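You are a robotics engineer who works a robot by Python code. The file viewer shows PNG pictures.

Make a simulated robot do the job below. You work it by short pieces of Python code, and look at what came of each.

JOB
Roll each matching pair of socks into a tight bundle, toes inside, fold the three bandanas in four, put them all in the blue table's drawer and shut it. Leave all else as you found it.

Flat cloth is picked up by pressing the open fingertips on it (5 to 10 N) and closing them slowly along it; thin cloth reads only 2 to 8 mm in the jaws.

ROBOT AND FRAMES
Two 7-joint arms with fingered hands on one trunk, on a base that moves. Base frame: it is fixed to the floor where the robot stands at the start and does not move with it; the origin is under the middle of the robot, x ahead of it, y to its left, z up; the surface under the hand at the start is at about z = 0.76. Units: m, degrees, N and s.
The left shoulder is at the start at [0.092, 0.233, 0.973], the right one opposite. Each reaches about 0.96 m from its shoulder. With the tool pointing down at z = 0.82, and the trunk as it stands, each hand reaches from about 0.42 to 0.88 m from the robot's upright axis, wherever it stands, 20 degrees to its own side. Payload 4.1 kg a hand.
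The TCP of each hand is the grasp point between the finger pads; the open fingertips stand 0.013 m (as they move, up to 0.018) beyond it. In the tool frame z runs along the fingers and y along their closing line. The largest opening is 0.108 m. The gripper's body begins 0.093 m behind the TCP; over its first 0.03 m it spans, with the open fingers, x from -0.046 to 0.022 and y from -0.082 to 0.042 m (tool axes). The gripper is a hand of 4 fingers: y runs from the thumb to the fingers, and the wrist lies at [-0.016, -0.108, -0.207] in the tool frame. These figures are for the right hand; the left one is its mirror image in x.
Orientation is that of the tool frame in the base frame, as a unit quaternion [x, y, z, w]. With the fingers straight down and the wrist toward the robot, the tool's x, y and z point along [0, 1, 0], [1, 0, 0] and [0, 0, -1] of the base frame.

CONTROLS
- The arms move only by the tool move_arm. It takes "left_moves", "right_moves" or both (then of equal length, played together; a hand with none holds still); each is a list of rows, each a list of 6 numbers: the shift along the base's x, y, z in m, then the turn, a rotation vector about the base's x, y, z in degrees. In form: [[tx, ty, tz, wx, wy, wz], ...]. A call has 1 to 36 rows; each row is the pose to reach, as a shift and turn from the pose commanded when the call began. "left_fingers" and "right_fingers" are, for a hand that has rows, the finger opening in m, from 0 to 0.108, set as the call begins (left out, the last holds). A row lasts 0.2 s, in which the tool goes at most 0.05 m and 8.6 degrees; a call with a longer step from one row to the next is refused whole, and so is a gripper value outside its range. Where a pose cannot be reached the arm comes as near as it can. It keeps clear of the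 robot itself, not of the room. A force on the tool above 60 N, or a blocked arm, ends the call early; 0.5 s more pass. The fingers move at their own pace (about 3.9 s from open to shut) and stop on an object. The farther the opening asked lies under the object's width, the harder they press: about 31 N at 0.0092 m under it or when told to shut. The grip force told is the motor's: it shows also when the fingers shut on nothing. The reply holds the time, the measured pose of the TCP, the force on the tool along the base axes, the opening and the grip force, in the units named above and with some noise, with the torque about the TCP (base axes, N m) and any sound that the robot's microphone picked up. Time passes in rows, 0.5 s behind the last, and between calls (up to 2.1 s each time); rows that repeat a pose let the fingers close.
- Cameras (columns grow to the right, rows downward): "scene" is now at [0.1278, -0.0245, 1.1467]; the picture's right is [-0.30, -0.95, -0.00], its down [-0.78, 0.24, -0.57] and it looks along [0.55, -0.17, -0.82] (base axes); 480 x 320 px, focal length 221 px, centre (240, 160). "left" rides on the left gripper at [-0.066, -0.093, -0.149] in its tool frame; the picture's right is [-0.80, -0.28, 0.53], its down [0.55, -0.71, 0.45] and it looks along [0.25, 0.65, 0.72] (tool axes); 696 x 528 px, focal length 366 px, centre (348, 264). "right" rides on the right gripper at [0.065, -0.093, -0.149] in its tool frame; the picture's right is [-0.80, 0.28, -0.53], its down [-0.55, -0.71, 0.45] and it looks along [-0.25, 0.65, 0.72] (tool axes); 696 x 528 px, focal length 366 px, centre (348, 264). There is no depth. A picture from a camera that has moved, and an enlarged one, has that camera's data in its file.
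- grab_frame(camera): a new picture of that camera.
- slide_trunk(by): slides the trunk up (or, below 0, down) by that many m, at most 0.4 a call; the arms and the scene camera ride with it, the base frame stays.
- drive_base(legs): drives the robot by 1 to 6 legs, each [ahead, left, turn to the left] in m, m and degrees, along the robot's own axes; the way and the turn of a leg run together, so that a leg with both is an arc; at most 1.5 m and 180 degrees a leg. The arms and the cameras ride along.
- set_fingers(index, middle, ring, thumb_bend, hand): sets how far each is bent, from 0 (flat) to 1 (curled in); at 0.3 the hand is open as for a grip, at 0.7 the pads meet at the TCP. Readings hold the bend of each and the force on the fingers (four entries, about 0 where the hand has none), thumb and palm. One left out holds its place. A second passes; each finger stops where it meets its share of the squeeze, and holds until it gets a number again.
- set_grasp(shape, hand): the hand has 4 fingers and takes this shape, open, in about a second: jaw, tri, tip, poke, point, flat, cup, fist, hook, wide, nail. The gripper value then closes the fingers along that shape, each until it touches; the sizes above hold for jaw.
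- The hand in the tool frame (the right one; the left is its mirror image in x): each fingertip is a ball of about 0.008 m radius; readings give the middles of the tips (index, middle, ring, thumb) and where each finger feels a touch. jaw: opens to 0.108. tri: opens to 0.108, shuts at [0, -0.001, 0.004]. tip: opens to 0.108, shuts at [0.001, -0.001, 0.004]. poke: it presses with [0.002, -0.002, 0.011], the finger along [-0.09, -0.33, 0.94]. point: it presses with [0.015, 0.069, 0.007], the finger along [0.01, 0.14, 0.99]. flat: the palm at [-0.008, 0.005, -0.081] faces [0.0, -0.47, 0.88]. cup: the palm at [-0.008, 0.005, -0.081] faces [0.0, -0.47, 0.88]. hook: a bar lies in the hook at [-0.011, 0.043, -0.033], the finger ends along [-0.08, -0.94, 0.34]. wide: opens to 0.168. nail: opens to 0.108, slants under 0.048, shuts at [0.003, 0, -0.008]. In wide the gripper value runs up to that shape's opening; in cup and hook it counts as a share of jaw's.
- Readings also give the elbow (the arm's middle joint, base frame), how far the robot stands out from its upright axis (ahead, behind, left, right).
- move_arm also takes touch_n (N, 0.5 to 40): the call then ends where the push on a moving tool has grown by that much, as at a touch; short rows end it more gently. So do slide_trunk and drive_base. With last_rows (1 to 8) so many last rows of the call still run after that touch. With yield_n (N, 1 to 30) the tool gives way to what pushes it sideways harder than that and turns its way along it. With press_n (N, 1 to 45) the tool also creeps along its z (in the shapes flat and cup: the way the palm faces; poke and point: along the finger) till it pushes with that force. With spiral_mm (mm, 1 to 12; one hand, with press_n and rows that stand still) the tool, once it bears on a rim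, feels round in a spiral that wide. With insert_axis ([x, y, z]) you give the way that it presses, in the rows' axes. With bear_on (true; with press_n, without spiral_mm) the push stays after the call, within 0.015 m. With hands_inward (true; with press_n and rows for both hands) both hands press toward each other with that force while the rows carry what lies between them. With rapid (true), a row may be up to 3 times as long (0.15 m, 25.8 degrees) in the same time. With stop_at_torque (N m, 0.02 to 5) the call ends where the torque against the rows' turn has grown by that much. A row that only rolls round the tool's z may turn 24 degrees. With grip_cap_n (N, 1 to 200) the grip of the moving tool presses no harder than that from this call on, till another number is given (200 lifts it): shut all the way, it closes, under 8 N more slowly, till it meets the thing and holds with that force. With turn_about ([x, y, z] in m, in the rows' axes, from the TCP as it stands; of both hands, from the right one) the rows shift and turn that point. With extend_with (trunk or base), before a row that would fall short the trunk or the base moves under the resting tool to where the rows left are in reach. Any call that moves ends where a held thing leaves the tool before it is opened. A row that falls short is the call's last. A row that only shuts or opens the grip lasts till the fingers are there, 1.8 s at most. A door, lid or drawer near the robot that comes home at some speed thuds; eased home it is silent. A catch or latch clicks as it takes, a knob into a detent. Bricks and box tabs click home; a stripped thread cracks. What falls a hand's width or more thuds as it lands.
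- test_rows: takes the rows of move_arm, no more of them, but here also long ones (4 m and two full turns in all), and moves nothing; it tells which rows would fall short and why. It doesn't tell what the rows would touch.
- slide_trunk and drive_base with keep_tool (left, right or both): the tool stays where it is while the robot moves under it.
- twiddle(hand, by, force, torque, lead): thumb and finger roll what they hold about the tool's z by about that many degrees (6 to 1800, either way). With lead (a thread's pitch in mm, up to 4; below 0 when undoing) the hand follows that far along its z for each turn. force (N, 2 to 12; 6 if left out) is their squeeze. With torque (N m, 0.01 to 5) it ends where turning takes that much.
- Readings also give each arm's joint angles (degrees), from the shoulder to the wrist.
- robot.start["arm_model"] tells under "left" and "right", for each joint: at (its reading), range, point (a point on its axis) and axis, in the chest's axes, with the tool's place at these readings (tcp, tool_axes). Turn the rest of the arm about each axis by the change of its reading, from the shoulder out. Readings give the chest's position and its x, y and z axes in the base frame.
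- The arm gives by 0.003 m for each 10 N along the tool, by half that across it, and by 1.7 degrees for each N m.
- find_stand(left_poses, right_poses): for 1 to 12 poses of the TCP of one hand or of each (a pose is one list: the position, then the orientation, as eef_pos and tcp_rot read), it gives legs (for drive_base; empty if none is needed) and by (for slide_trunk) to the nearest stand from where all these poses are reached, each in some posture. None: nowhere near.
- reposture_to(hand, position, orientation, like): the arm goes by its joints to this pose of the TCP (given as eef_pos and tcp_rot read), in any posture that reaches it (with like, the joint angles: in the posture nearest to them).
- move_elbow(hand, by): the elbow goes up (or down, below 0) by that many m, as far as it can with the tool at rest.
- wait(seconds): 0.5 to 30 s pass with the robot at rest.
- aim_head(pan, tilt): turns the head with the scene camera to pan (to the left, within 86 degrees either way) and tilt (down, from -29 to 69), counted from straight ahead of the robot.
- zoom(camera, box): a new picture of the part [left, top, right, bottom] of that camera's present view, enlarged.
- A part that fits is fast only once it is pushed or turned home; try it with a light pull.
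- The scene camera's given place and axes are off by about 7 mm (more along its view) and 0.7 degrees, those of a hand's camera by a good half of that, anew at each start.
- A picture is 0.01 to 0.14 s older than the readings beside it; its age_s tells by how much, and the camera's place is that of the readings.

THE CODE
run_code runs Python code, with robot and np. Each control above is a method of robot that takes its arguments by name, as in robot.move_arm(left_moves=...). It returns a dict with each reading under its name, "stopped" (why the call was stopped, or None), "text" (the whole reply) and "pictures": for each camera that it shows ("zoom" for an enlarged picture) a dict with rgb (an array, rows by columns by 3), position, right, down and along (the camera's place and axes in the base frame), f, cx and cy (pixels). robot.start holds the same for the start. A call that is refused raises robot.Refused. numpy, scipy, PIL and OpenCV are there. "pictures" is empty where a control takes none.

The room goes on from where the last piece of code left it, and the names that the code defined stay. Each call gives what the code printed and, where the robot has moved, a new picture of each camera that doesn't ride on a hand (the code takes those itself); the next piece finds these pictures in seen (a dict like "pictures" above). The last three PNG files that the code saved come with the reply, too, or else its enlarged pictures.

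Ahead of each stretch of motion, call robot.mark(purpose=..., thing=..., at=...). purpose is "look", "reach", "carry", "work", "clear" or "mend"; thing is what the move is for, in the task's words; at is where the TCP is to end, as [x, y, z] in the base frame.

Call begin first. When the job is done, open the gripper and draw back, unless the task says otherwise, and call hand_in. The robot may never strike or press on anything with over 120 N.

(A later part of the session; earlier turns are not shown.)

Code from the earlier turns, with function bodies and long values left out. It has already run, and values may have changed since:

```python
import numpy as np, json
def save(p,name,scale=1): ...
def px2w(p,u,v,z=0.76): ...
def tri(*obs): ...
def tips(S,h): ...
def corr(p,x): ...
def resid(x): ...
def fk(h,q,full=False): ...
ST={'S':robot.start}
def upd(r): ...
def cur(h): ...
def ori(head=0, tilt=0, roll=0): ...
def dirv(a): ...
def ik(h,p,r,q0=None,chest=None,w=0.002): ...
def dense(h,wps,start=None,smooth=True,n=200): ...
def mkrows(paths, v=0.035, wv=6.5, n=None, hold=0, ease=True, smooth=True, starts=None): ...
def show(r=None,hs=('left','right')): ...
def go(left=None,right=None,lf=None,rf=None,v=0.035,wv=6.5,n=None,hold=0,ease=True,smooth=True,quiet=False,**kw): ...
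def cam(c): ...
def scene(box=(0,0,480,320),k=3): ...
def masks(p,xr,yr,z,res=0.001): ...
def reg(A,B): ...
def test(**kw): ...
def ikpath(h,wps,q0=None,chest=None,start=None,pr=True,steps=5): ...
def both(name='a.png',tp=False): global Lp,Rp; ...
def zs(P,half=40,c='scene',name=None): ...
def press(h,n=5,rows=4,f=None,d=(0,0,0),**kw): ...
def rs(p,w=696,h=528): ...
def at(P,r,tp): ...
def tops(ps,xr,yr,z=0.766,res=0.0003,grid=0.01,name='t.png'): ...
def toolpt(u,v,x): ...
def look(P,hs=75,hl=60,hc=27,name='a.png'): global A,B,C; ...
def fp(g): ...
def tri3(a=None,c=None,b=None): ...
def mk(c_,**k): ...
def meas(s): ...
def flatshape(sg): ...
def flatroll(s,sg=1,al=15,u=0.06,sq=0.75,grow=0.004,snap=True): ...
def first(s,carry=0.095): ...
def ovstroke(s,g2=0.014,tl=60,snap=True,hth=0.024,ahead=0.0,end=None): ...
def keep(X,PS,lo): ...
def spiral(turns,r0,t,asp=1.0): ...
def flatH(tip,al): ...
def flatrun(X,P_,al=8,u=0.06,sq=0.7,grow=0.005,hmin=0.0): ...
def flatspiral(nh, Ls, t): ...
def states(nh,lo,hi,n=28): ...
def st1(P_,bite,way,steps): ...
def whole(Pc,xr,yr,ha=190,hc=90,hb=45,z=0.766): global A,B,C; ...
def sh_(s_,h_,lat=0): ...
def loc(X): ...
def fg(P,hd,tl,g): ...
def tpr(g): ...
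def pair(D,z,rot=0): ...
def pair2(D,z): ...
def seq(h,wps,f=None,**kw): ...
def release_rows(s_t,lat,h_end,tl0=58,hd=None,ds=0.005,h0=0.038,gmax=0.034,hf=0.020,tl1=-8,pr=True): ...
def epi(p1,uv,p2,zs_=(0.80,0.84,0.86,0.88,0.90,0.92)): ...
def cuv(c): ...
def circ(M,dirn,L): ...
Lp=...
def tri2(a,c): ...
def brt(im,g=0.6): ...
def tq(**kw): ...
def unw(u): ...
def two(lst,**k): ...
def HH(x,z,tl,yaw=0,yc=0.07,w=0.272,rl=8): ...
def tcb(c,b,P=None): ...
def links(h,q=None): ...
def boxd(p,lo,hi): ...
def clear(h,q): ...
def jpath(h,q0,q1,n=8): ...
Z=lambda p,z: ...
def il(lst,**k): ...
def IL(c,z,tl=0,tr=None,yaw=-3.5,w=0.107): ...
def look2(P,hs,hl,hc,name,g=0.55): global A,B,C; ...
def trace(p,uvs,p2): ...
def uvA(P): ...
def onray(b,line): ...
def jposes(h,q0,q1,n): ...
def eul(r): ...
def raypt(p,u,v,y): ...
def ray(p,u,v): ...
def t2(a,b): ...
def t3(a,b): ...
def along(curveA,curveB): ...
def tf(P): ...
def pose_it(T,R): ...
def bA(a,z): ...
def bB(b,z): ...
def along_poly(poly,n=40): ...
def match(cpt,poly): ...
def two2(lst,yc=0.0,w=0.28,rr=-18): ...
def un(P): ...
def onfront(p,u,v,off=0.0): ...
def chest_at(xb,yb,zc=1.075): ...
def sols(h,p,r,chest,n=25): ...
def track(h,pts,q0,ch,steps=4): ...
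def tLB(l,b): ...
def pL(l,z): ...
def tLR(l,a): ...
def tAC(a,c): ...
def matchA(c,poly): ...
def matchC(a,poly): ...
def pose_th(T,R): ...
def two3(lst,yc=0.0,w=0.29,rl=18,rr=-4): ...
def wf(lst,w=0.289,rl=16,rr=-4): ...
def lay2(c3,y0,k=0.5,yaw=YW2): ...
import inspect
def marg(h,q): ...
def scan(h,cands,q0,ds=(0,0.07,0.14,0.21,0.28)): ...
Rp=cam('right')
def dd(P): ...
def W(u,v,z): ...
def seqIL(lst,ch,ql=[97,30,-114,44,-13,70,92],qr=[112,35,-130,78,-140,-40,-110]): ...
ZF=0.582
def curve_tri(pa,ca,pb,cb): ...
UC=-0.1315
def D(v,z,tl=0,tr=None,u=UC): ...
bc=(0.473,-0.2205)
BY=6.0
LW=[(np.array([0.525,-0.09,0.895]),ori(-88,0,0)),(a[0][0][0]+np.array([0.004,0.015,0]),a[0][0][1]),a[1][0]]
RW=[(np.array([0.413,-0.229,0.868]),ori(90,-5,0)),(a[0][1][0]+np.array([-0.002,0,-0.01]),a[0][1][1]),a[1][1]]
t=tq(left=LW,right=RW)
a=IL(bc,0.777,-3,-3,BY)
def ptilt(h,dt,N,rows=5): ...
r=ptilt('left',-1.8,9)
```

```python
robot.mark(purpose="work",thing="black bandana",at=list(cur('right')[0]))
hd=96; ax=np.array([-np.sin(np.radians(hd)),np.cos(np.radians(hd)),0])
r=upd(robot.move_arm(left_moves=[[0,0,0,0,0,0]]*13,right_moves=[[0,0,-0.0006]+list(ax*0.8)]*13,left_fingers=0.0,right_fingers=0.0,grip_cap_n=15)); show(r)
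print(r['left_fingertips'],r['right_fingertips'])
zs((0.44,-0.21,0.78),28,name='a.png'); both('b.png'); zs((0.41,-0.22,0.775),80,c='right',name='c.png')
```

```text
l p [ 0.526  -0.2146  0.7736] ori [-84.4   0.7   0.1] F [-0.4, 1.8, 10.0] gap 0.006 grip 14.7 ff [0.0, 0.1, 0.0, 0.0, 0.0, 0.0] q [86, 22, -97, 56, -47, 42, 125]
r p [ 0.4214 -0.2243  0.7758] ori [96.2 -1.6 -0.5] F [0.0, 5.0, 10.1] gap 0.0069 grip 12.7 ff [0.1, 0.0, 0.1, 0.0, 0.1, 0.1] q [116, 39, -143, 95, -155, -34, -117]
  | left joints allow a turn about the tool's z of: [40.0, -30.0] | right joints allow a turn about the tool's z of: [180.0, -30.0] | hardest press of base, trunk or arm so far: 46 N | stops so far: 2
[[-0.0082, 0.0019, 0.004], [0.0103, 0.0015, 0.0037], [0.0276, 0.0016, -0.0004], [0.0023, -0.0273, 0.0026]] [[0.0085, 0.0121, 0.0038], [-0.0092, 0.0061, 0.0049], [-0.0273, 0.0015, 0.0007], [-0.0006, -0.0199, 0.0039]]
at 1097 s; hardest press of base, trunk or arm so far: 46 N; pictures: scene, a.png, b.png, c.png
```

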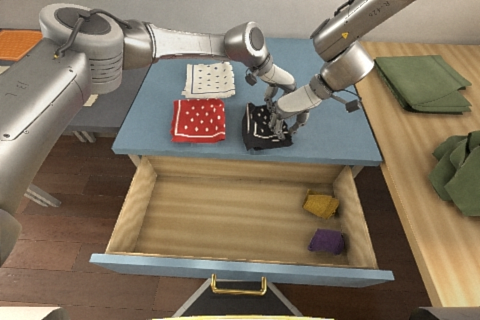

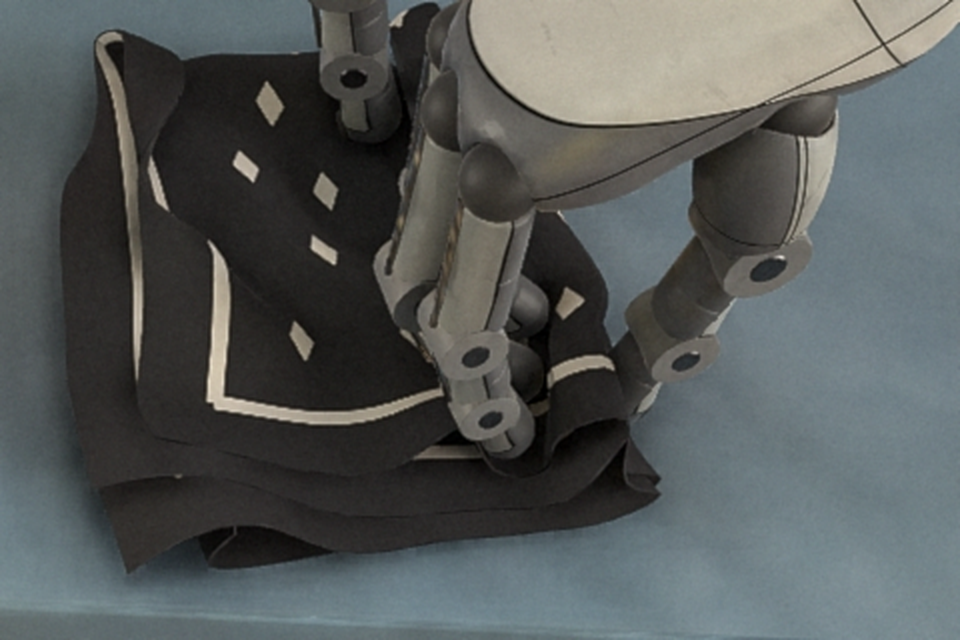

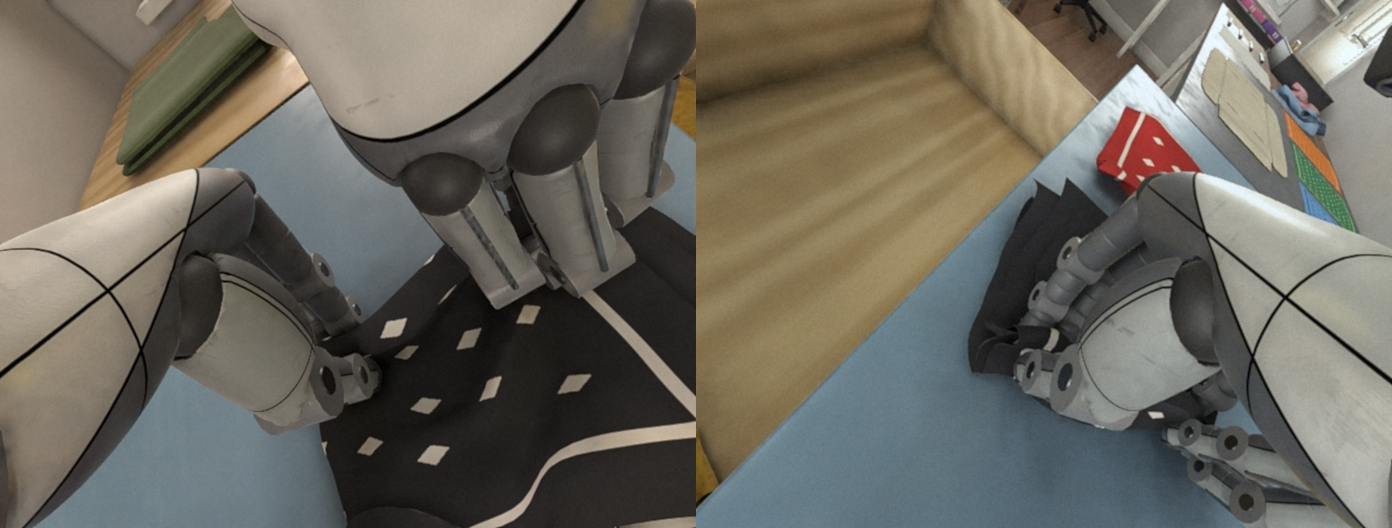

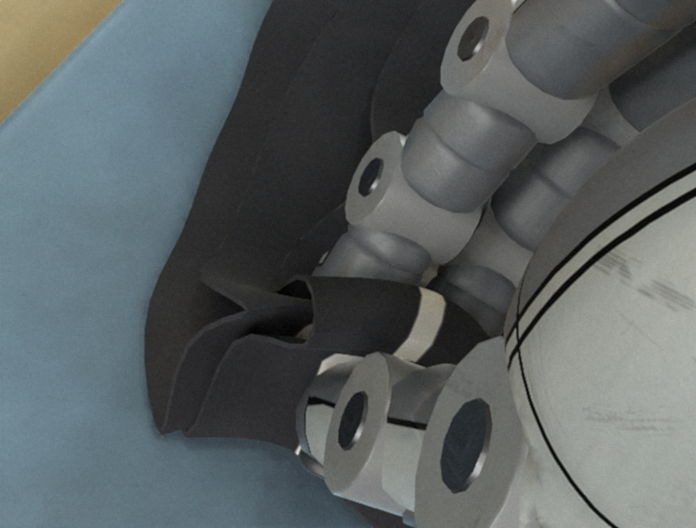

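```python
bc=(0.4737,-0.2195)
robot.mark(purpose="carry",thing="black bandana",at=list(W(UC-0.053,0.125,0.615)))
P1=il([(bc,0.79,-1,-1),((bc[0]-0.001,bc[1]+0.008),0.83,0,0)],yaw=BY,w=0.106)
r=go(**P1,v=0.015)
print(r['left_fingertips'],r['right_fingertips'])
zs((0.44,-0.19,0.80),28,name='a.png'); both('b.png'); z=zs((0.41,-0.21,0.82),90,c='right'); save(dict(z,rgb=brt(z['rgb'],0.55)),'c.png')
```

```text
l p [ 0.5248 -0.2069  0.8255] ori [-84.   -1.2  -0.3] F [-3.6, -0.9, -1.3] gap 0.0 grip 15.1 ff [0.0, 0.1, 0.0, 0.0, 0.0, 0.0] q [89, 27, -95, 62, -46, 43, 128]
r p [ 0.4202 -0.2184  0.8251] ori [96.1 -1.   0.2] F [1.5, 3.7, -0.9] gap 0.0022 grip 15.1 ff [0.0, 0.0, 0.0, 0.0, 0.0, 0.0] q [123, 39, -145, 97, -155, -37, -113]
  | left joints allow a turn about the tool's z of: [40.0, -30.0] | right joints allow a turn about the tool's z of: [180.0, -30.0] | hardest press of base, trunk or arm so far: 46 N | stops so far: 2
[[-0.0057, -0.0014, 0.0029], [0.0104, 0.0005, 0.0038], [0.0283, 0.0005, 0.0003], [0.0009, -0.0175, 0.0036]] [[0.0075, 0.0052, 0.0028], [-0.0109, 0.0024, 0.0043], [-0.0286, 0.0031, 0.0015], [0.0003, -0.0113, 0.0028]]
at 1098 s; hardest press of base, trunk or arm so far: 46 N; pictures: scene, a.png, b.png, c.png
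```

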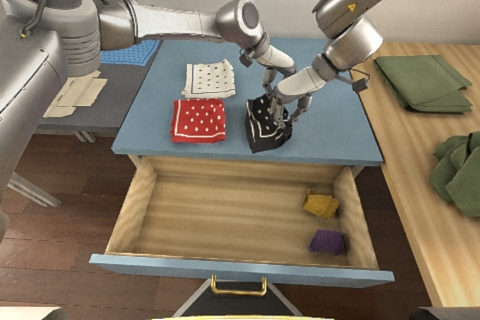

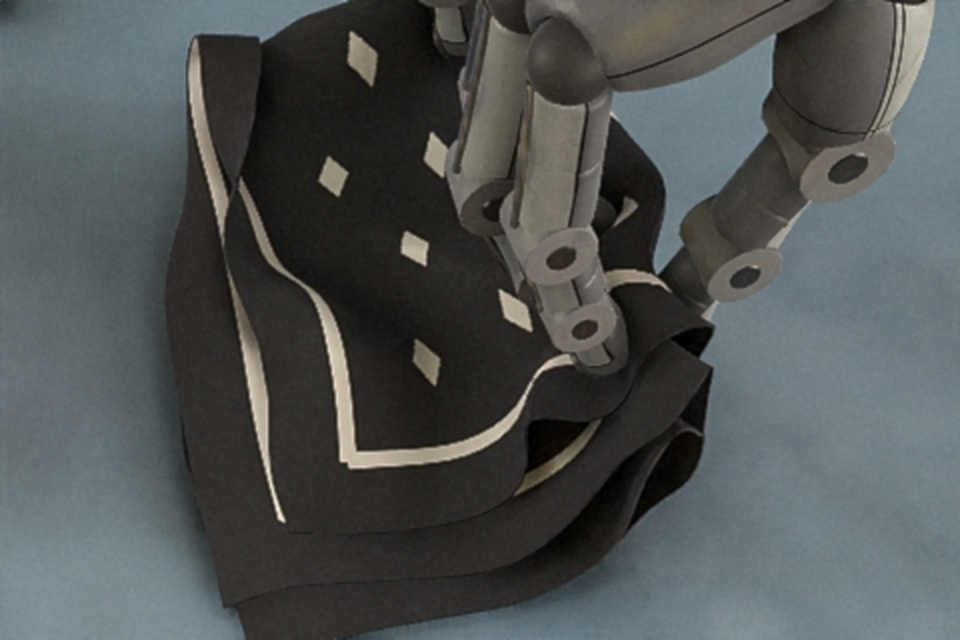

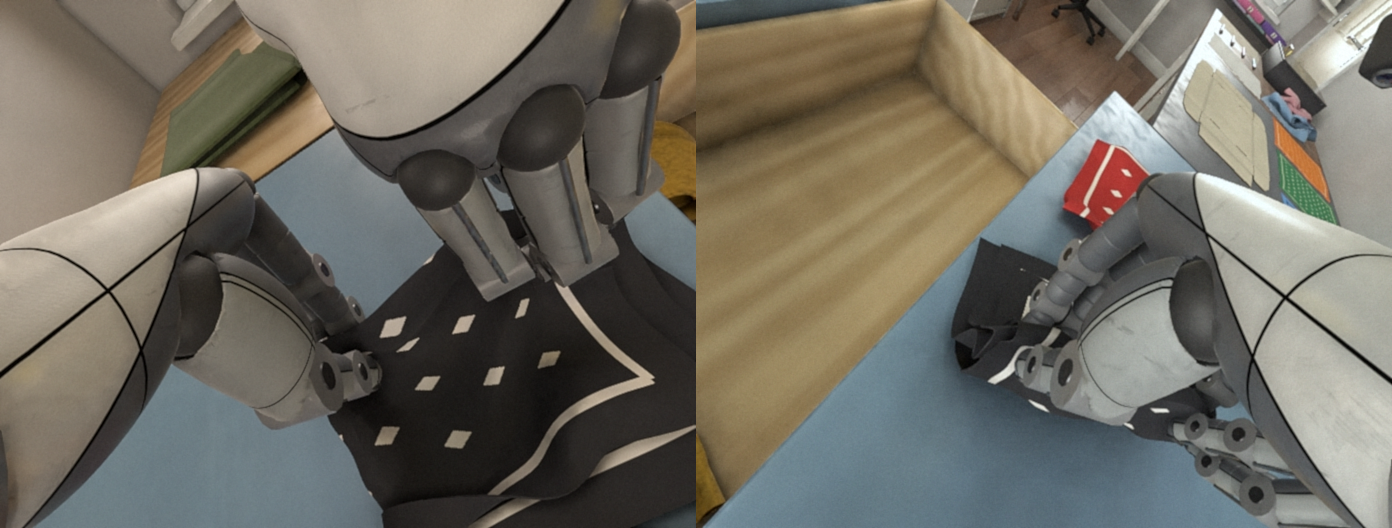

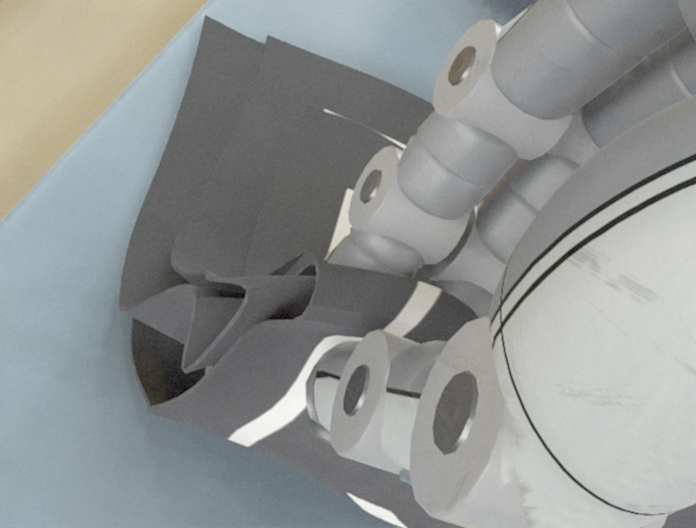

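```python
P1=il([((0.471,-0.20),0.87,0,0,4),((0.469,-0.185),0.925,0,0,1)],w=0.106)
r=go(**P1,v=0.02)
zs((0.44,-0.18,0.84),36,name='a.png'); both('b.png'); z=zs((0.41,-0.185,0.89),110,c='right'); save(dict(z,rgb=brt(z['rgb'],0.55)),'c.png')
```

```text
l p [ 0.5222 -0.1838  0.9249] ori [-88.5  -1.1  -0.1] F [-4.8, -1.2, 0.1] gap 0.0 grip 14.8 ff [0.0, 0.1, 0.0, 0.0, 0.1, 0.0] q [96, 32, -92, 64, -43, 52, 126]
r p [ 0.4154 -0.1859  0.9243] ori [91.  -0.5  0.2] F [2.8, 3.5, -1.2] gap 0.002 grip 15.2 ff [0.0, 0.0, 0.1, 0.0, 0.0, 0.0] q [136, 38, -147, 100, -152, -39, -102]
  | left joints allow a turn about the tool's z of: [50.0, -50.0] | right joints allow a turn about the tool's z of: [50.0, -50.0] | hardest press of base, trunk or arm so far: 46 N | stops so far: 2
at 1101 s; hardest press of base, trunk or arm so far: 46 N; pictures: scene, a.png, b.png, c.png
```

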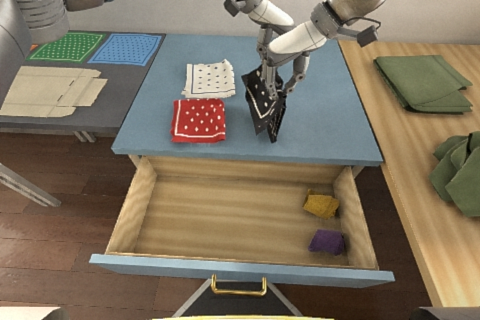

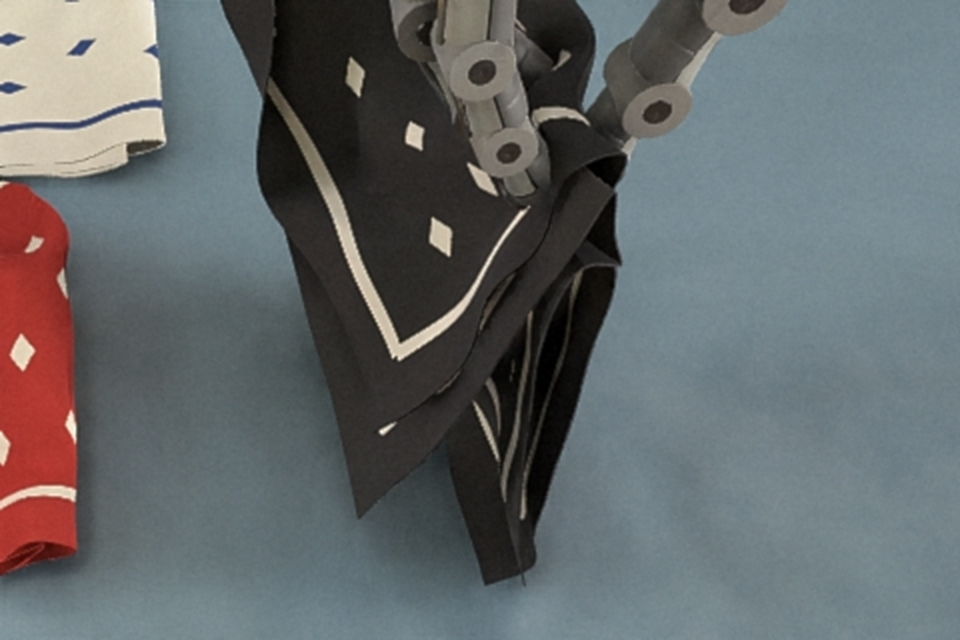

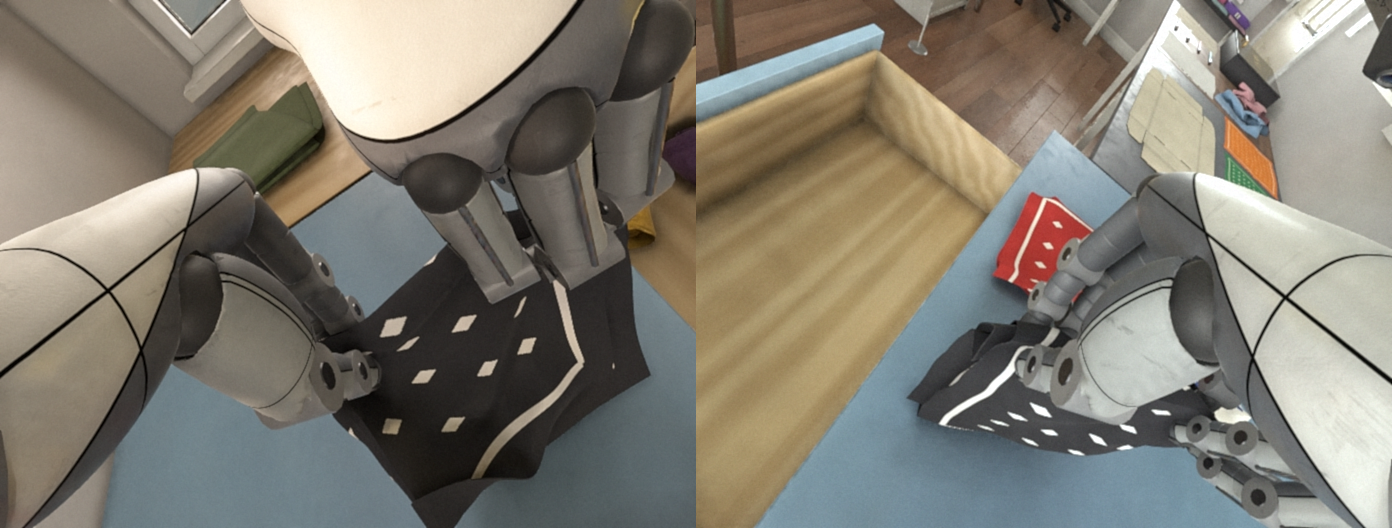

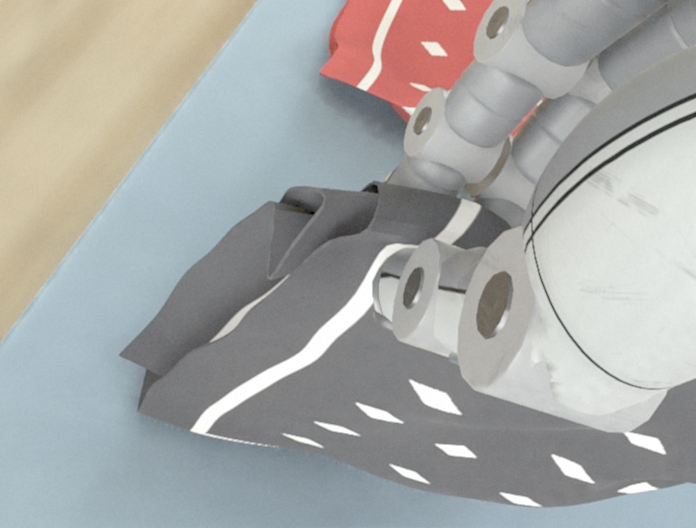

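```python
Sz=zs((0.44,-0.18,0.84),36)
S2=zs((0.47,-0.16,0.87),42,name='a.png')
for n,a_,b_ in (('stripe corner',(400,355),(583,363)),('top corner',(383,433),(614,367)),('2nd corner',(360,517),(650,375))):
    print(n,tri((Sz,a_[0]/2,a_[1]/2),(Lp,*b_)))
print('3rd',tri((Sz,487/2,583/2),(Rp,908-696,398)),'4th',tri((Sz,527/2,580/2),(Rp,918-696,415)))
L2=zs((0.50,-0.14,0.85),200,c='left'); save(dict(L2,rgb=brt(L2['rgb'],0.6)),'b.png')
```

```text
stripe corner (array([ 0.4323, -0.1544,  0.8318]), [0.0017, 0.0017])
top corner (array([ 0.4183, -0.1504,  0.8122]), [0.0015, 0.0015])
2nd corner (array([ 0.4025, -0.1438,  0.7906]), [0.002, 0.002])
3rd (array([ 0.3936, -0.1917,  0.766 ]), [0.0041, 0.0041]) 4th (array([ 0.4048, -0.2022,  0.7593]), [0.0014, 0.0014])
at 1101 s; hardest press of base, trunk or arm so far: 46 N; pictures: a.png, b.png
```

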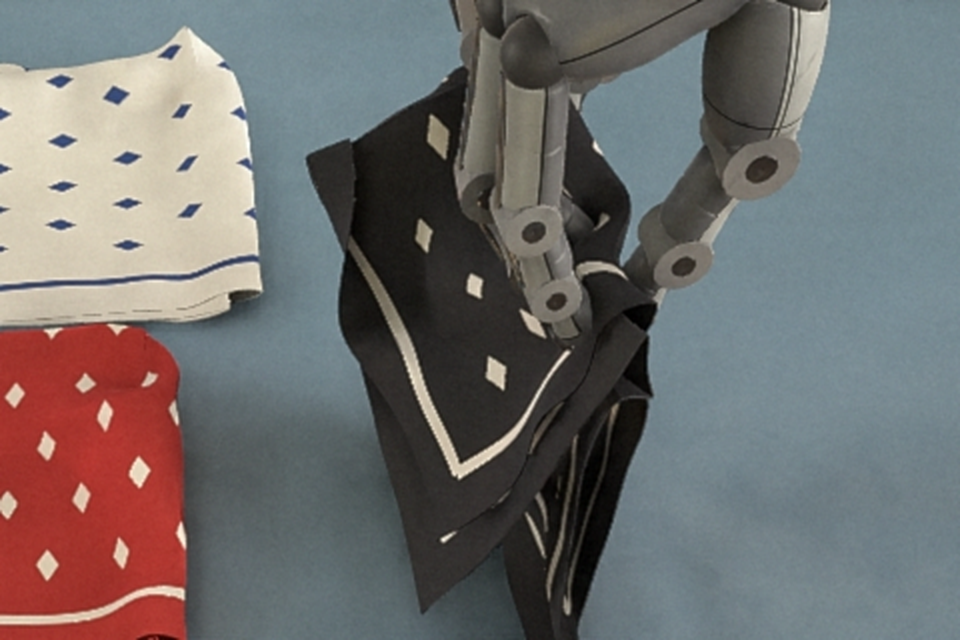

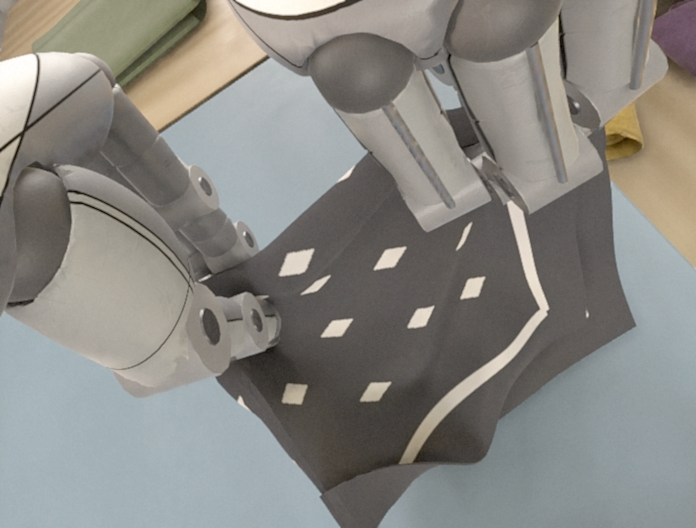

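```python
P1=il([((0.466,-0.175),0.958,0,0,-2.5)],w=0.106)
t=tq(**P1); print(t[:40])
r=go(**P1,v=0.02)
r=upd(robot.drive_base(legs=[[-0.215,0.105,0]])); show(r); print(r['robot x, y, heading'],r['stopped'])
c_=(cur('left')[0]+cur('right')[0])/2; print(dd(c_))
zs(Z(c_,0.87),55,name='a.png'); both('b.png')
```

```text
every row is in reach
left fingertips at
l p [ 0.5186 -0.1766  0.9585] ori [-92.8  -1.3   0.1] F [-2.9, -0.4, -0.9] gap 0.0 grip 15.3 ff [0.1, 0.1, 0.0, 0.1, 0.0, 0.1] q [97, 33, -90, 62, -41, 58, 122]
r p [ 0.4135 -0.1728  0.9586] ori [87.3 -1.2 -0.2] F [2.4, 2.4, -0.9] gap 0.002 grip 15.2 ff [0.0, 0.0, 0.1, 0.1, 0.0, 0.0] q [141, 38, -147, 101, -150, -39, -97]
  | left joints allow a turn about the tool's z of: [50.0, -40.0] | right joints allow a turn about the tool's z of: [40.0, -60.0] | hardest press of base, trunk or arm so far: 46 N | stops so far: 2
l p [ 0.3046 -0.0736  0.9576] ori [-92.8  -1.1   0.3] F [-2.5, 0.9, 1.3] gap 0.0 grip 14.9 ff [0.0, 0.1, 0.0, 0.0, 0.0, 0.0] q [98, 33, -90, 62, -41, 58, 122]
r p [ 0.1989 -0.0695  0.9579] ori [87.3 -1.1  0. ] F [1.9, 2.3, -0.6] gap 0.002 grip 14.6 ff [0.0, 0.0, 0.0, 0.0, 0.0, 0.0] q [141, 38, -147, 101, -150, -39, -97]
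  | hardest press of base, trunk or arm so far: 46 N | stops so far: 2
[-0.3564, 0.0086, 0.1] None
[-0.1099  0.0347  0.9578]
at 1105 s; hardest press of base, trunk or arm so far: 46 N; pictures: scene, a.png, b.png
```

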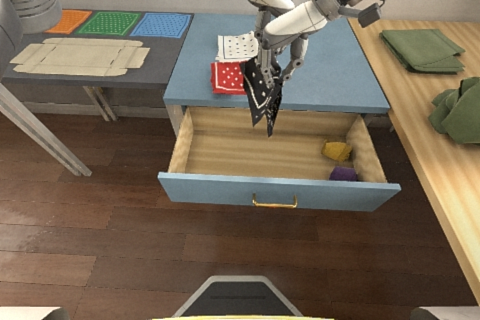

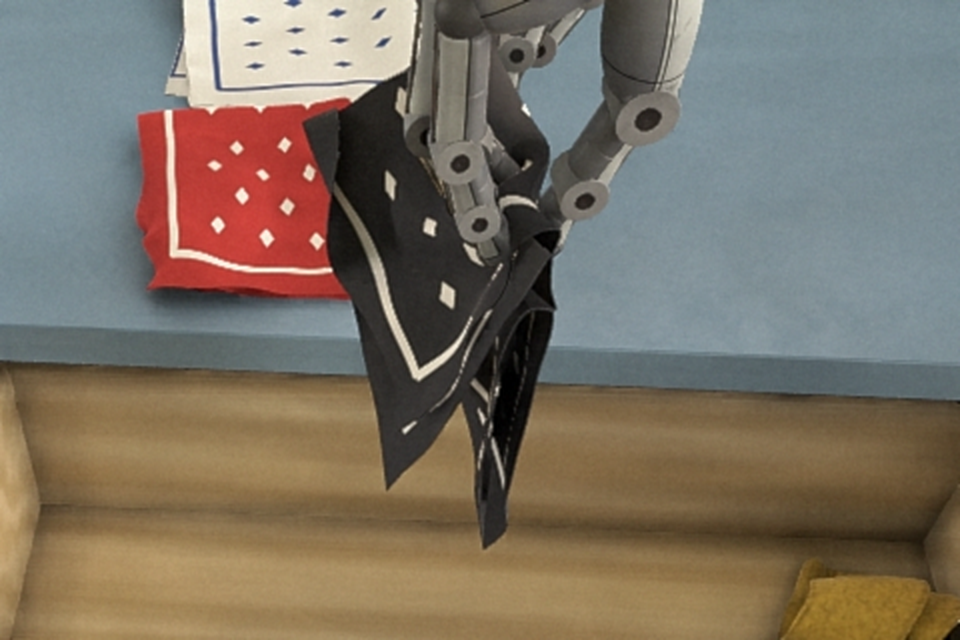

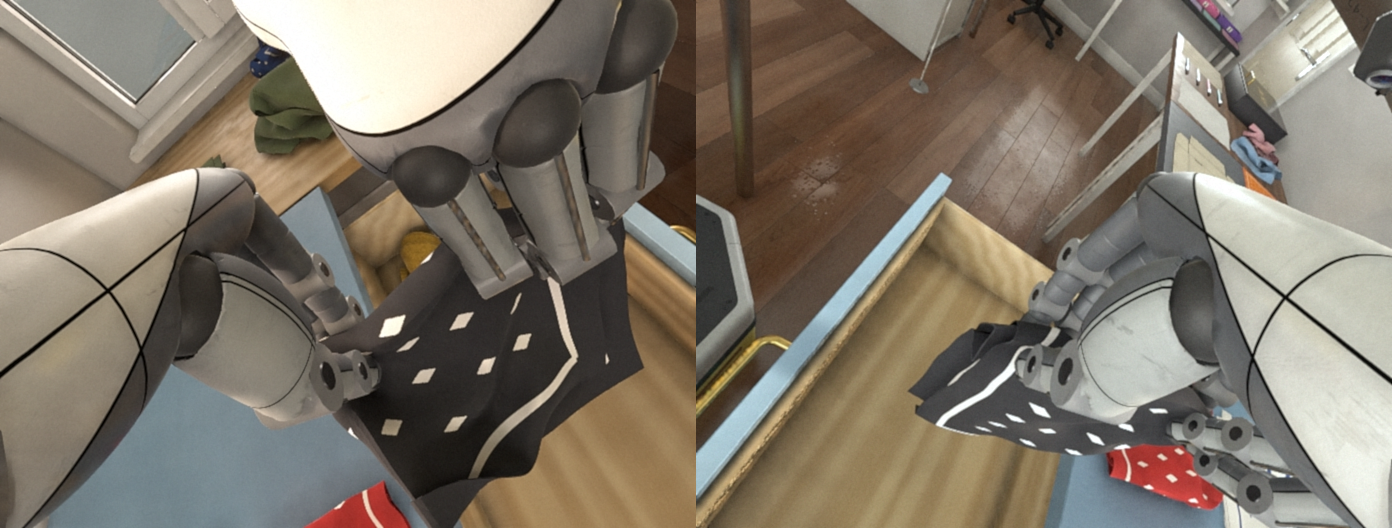

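```python
Sz=zs(Z(c_,0.87),55)
print('floor BL',dd(px2w(Sz,40/2,505/2,ZF)),'floor BR',dd(px2w(Sz,925/2,540/2,ZF)))
print('front-left floor corner',dd(px2w(Rp,921-696,243,ZF)),'front panel',dd(px2w(Rp,944-696,173,0.734)),dd(px2w(Rp,951-696,180,0.734)))
X=tri((Sz,340/2,110/2),(Lp,412,497)); print(X,dd(X[0])-dd(c_))
X=tri((Sz,303/2,125/2),(Lp,425,527)); print(X,dd(X[0])-dd(c_))
X=tri((Sz,388/2,488/2),(Lp,643,369)); print(X,dd(X[0])-dd(c_))
X=tri((Sz,486/2,548/2),(Rp,909-696,390)); print(X,dd(X[0])-dd(c_))
for z in (0.79,0.80): print('bottom hem',[np.round(dd(px2w(Rp,u-696,v,z))-dd(c_),3) for u,v in ((916,412),(1000,441),(1075,455))])
```

```text
floor BL [0.0208 0.3067 0.582 ] floor BR [ 0.0261 -0.3141  0.582 ]
front-left floor corner [-0.2612  0.3154  0.582 ] front panel [-0.284   0.3275  0.734 ] [-0.271   0.3241  0.734 ]
(array([ 0.3128, -0.0058,  0.935 ]), [0.0001, 0.0001]) [ 0.0582  0.0683 -0.0228]
(array([0.3153, 0.0076, 0.9266]), [0.0032, 0.0032]) [ 0.0601  0.0818 -0.0312]
(array([ 0.1891, -0.0287,  0.8241]), [0.0018, 0.0018]) [-0.0644  0.0401 -0.1337]
(array([ 0.1696, -0.0743,  0.8082]), [0.0025, 0.0025]) [-0.0819 -0.0063 -0.1496]
bottom hem [array([-0.064, -0.011, -0.168]), array([ 0.013, -0.001, -0.168]), array([ 0.092,  0.019, -0.168])]
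bottom hem [array([-0.066, -0.014, -0.158]), array([ 0.009, -0.004, -0.158]), array([ 0.086,  0.015, -0.158])]
at 1107 s; hardest press of base, trunk or arm so far: 46 N; pictures: 2777_zoom.png
```

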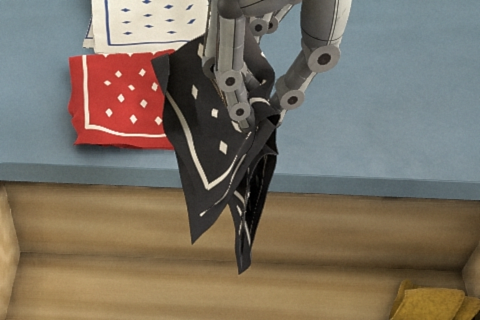

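```python
v0=0.258
PATH=[D(0.12,0.935),D(0.21,0.875),D(0.248,0.805),D(v0,0.752),D(v0-0.012,0.736,-1,-2),D(v0-0.045,0.71,-3,-4)]
P1=il(PATH,w=0.106)
_=ikpath('left',P1['left']); _=ikpath('right',P1['right'])
t=tq(**P1); print(t[:200])
if t.startswith('every'):
    r=go(**il(PATH[:4],w=0.106),v=0.03)
    zs(W(UC,v0-0.02,0.68),42,name='a.png'); both('b.png')
```

```text
l [0.2868 0.0123 0.935 ] [-92.  -1.   0.] [ 93  44 -90  73 -43  56 120] err 0.000 0.0 elb [0.09 0.38 1.16]
l [0.2907 0.1022 0.875 ] [-92.  -1.   0.] [ 85  52 -90  76 -44  56 111] err 0.000 0.0 elb [0.07 0.44 1.12]
l [0.2924 0.1402 0.805 ] [-92.  -1.   0.] [ 78  53 -90  74 -44  54 103] err 0.000 0.0 elb [0.06 0.45 1.08]
l [0.2928 0.1502 0.752 ] [-92.  -1.   0.] [ 73  51 -90  71 -44  52  99] err 0.000 0.0 elb [0.06 0.45 1.05]
l [0.2923 0.1382 0.736 ] [-92.   0.   0.] [ 73  49 -91  70 -45  51 100] err 0.000 0.0 elb [0.06 0.44 1.04]
l [0.2909 0.1052 0.71  ] [-92.   2.  -0.] [ 73  44 -93  68 -47  48 103] err 0.000 0.0 elb [0.08 0.41 1.03]
r [0.1809 0.0169 0.935 ] [87. -1.  0.] [ 139   31 -140  101 -147  -31  -94] err 0.000 0.0 elb [-0.01 -0.2   1.39]
r [0.1848 0.1068 0.875 ] [87. -1.  0.] [ 133   19 -134   93 -144  -25  -91] err 0.000 0.0 elb [ 0.03 -0.14  1.34]
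r [0.1865 0.1448 0.805 ] [87. -1.  0.] [ 125   12 -132   87 -144  -20  -93] err 0.000 0.0 elb [ 0.06 -0.11  1.28]
r [0.1869 0.1548 0.752 ] [87. -1.  0.] [ 118    9 -131   83 -145  -17  -95] err 0.000 0.0 elb [ 0.07 -0.1   1.24]
r [0.1864 0.1428 0.736 ] [88. -3.  0.] [ 114   12 -129   84 -146  -15  -99] err 0.000 0.0 elb [ 0.09 -0.12  1.22]
r [0.185  0.1098 0.71  ] [88. -5.  0.] [ 108   18 -127   87 -147  -13 -106] err 0.000 0.0 elb [ 0.11 -0.17  1.19]
every row is in reach
left fingertips at the last pose, as now bent (base frame): [[0.284, 0.106, 0.708], [0.3, 0.105, 0.707], [0.318, 0.104, 0.711], [0.291, 0.123, 0.708]]
right fingertips at the las
l p [0.2915 0.1514 0.7523] ori [-92.4  -1.   -0.1] F [-2.8, 1.0, 1.1] gap 0.0 grip 14.8 ff [0.1, 0.0, 0.1, 0.0, 0.0, 0.0] q [73, 52, -90, 72, -45, 52, 100]
r p [0.1866 0.1561 0.7521] ori [87.4 -1.   0. ] F [2.1, 0.6, -0.9] gap 0.002 grip 15.4 ff [0.1, 0.0, 0.0, 0.0, 0.0, 0.1] q [119, 9, -131, 84, -144, -17, -96]
  | left joints allow a turn about the tool's z of: [170.0, -60.0] | right joints allow a turn about the tool's z of: [120.0, -50.0] | hardest press of base, trunk or arm so far: 46 N | stops so far: 2
at 1110 s; hardest press of base, trunk or arm so far: 46 N; pictures: scene, a.png, b.png
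```

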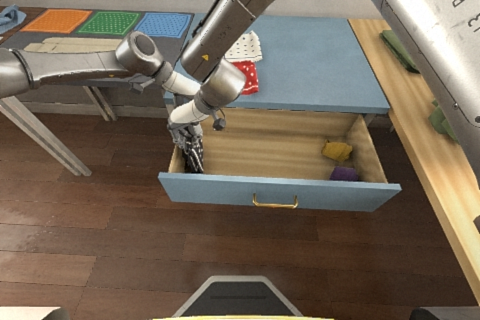

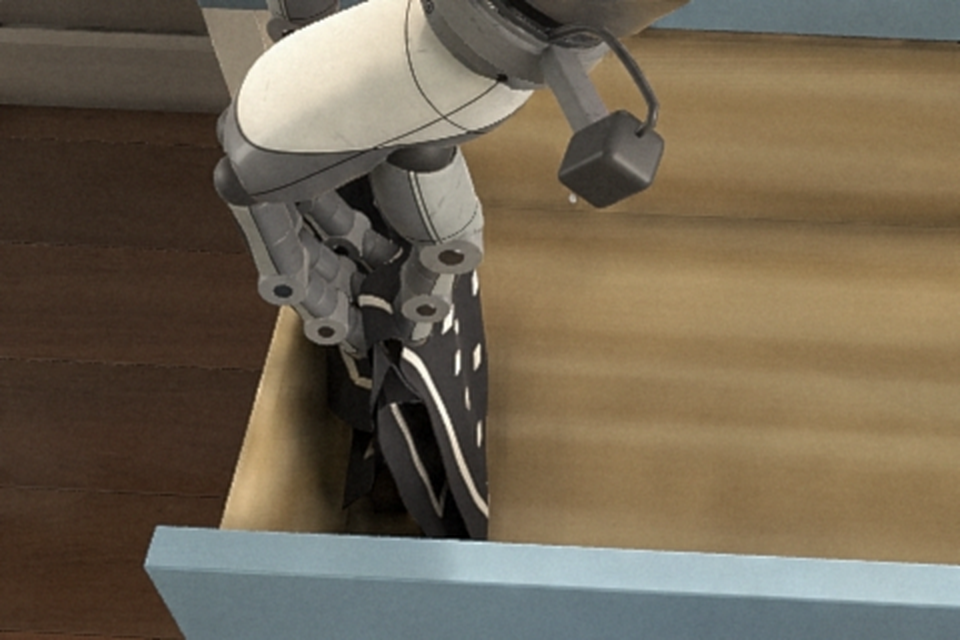

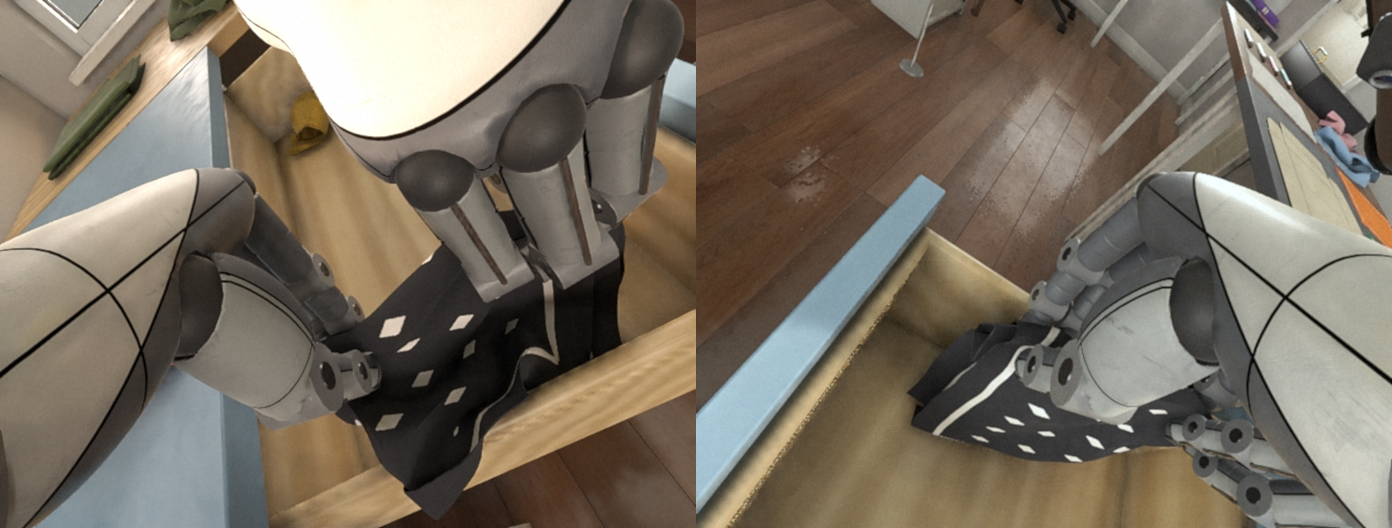

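```python
PATH=[D(v0-0.012,0.738,-1,-2),D(v0-0.045,0.716,-3,-4),D(v0-0.08,0.68,-5,-6)]
P1=il(PATH,w=0.106); print(tq(**P1)[:30])
r=go(**P1,v=0.018)
zs(W(UC,v0-0.04,0.63),36,name='a.png'); both('b.png')
z=cam('right'); save(dict(z,rgb=brt(z['rgb'],0.6)),'c.png')
```

```text
every row is in reach
left fin
l p [0.2893 0.0694 0.6799] ori [-92.7   4.    0.2] F [-3.8, 1.4, 0.9] gap 0.0 grip 14.7 ff [0.0, 0.0, 0.0, 0.0, 0.0, 0.0] q [73, 39, -95, 66, -50, 46, 106]
r p [0.1834 0.0744 0.68  ] ori [87.7 -6.9 -0.1] F [3.4, 4.1, -1.4] gap 0.002 grip 14.7 ff [0.0, 0.0, 0.0, 0.0, 0.1, 0.0] q [102, 23, -125, 89, -148, -12, -113]
  | left joints allow a turn about the tool's z of: [70.0, -40.0] | right joints allow a turn about the tool's z of: [180.0, -70.0] | hardest press of base, trunk or arm so far: 46 N | stops so far: 2
at 1113 s; hardest press of base, trunk or arm so far: 46 N; pictures: scene, a.png, b.png, c.png
```

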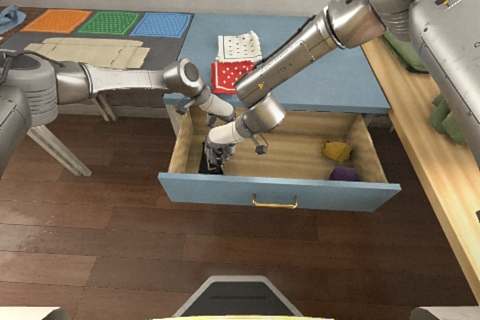

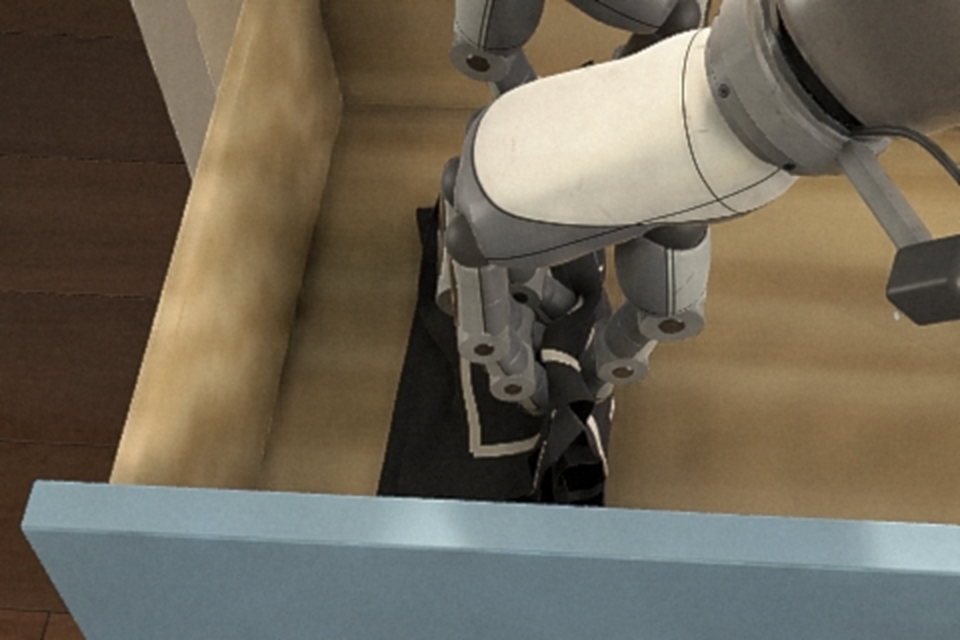

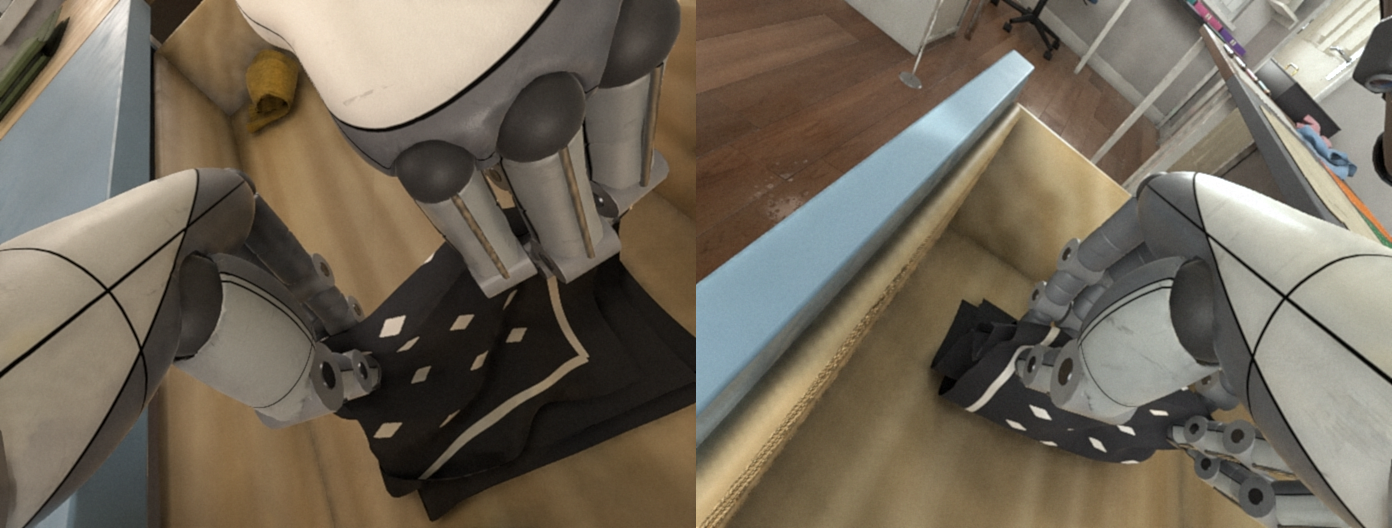

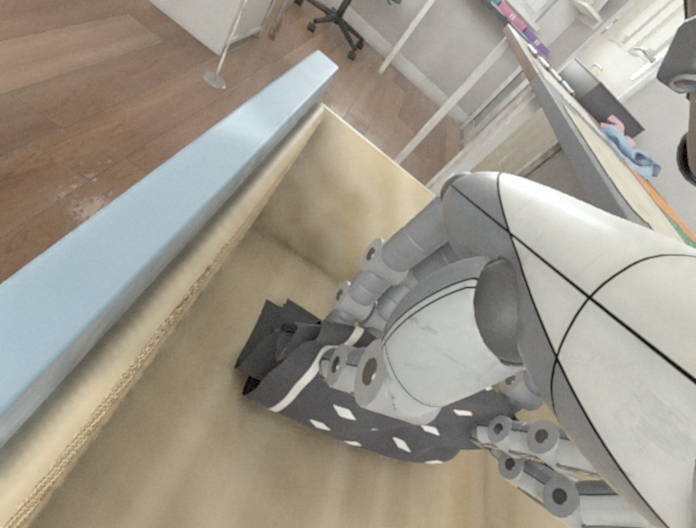

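```python
h1=dd(px2w(Lp,432,520,0.585)); h2=dd(px2w(Lp,694,403,0.585)); print(h1,h2,dd(px2w(Rp,965-696,300,0.585)))
vh=(h1[1]+h2[1])/2
PATH=[D(vh-0.092,0.648,-6,-8),D(vh-0.108,0.624,-8,-10)]
P1=il(PATH,w=0.106); _=ikpath('right',P1['right']); t=tq(**P1); print(t[:30])
if t.startswith('every'):
    r=go(**P1,v=0.014)
    zs(W(UC,vh-0.08,0.61),32,name='a.png'); both('b.png')
    z=cam('left'); save(dict(z,rgb=brt(z['rgb'],0.6)),'c.png')
```

```text
[-0.0464  0.2562  0.585 ] [-0.1962  0.2561  0.585 ] [-0.2147  0.2478  0.585 ]
r [0.1828 0.061  0.648 ] [88. -9.  0.] [  95   25 -123   86 -151  -13 -117] err 0.000 0.0 elb [ 0.12 -0.24  1.12]
r [0.1821 0.0451 0.624 ] [ 88. -11.   0.] [  90   27 -121   85 -153  -14 -121] err 0.000 0.0 elb [ 0.12 -0.27  1.09]
every row is in reach
left fin
l p [0.2875 0.0409 0.6235] ori [-92.    7.1  -0.1] F [-4.0, -0.2, 1.5] gap 0.0 grip 15.4 ff [0.1, 0.0, 0.0, 0.0, 0.0, 0.0] q [71, 31, -98, 58, -52, 43, 107]
r p [0.1819 0.0449 0.6246] ori [ 87.6 -11.2   0. ] F [1.6, 4.0, 1.2] gap 0.002 grip 15.2 ff [0.0, 0.0, 0.0, 0.0, 0.0, 0.0] q [90, 27, -123, 84, -147, -15, -125]
  | left joints allow a turn about the tool's z of: [40.0, -40.0] | right joints allow a turn about the tool's z of: [180.0, -70.0] | hardest press of base, trunk or arm so far: 46 N | stops so far: 2
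at 1114 s; hardest press of base, trunk or arm so far: 46 N; pictures: scene, a.png, b.png, c.png
```

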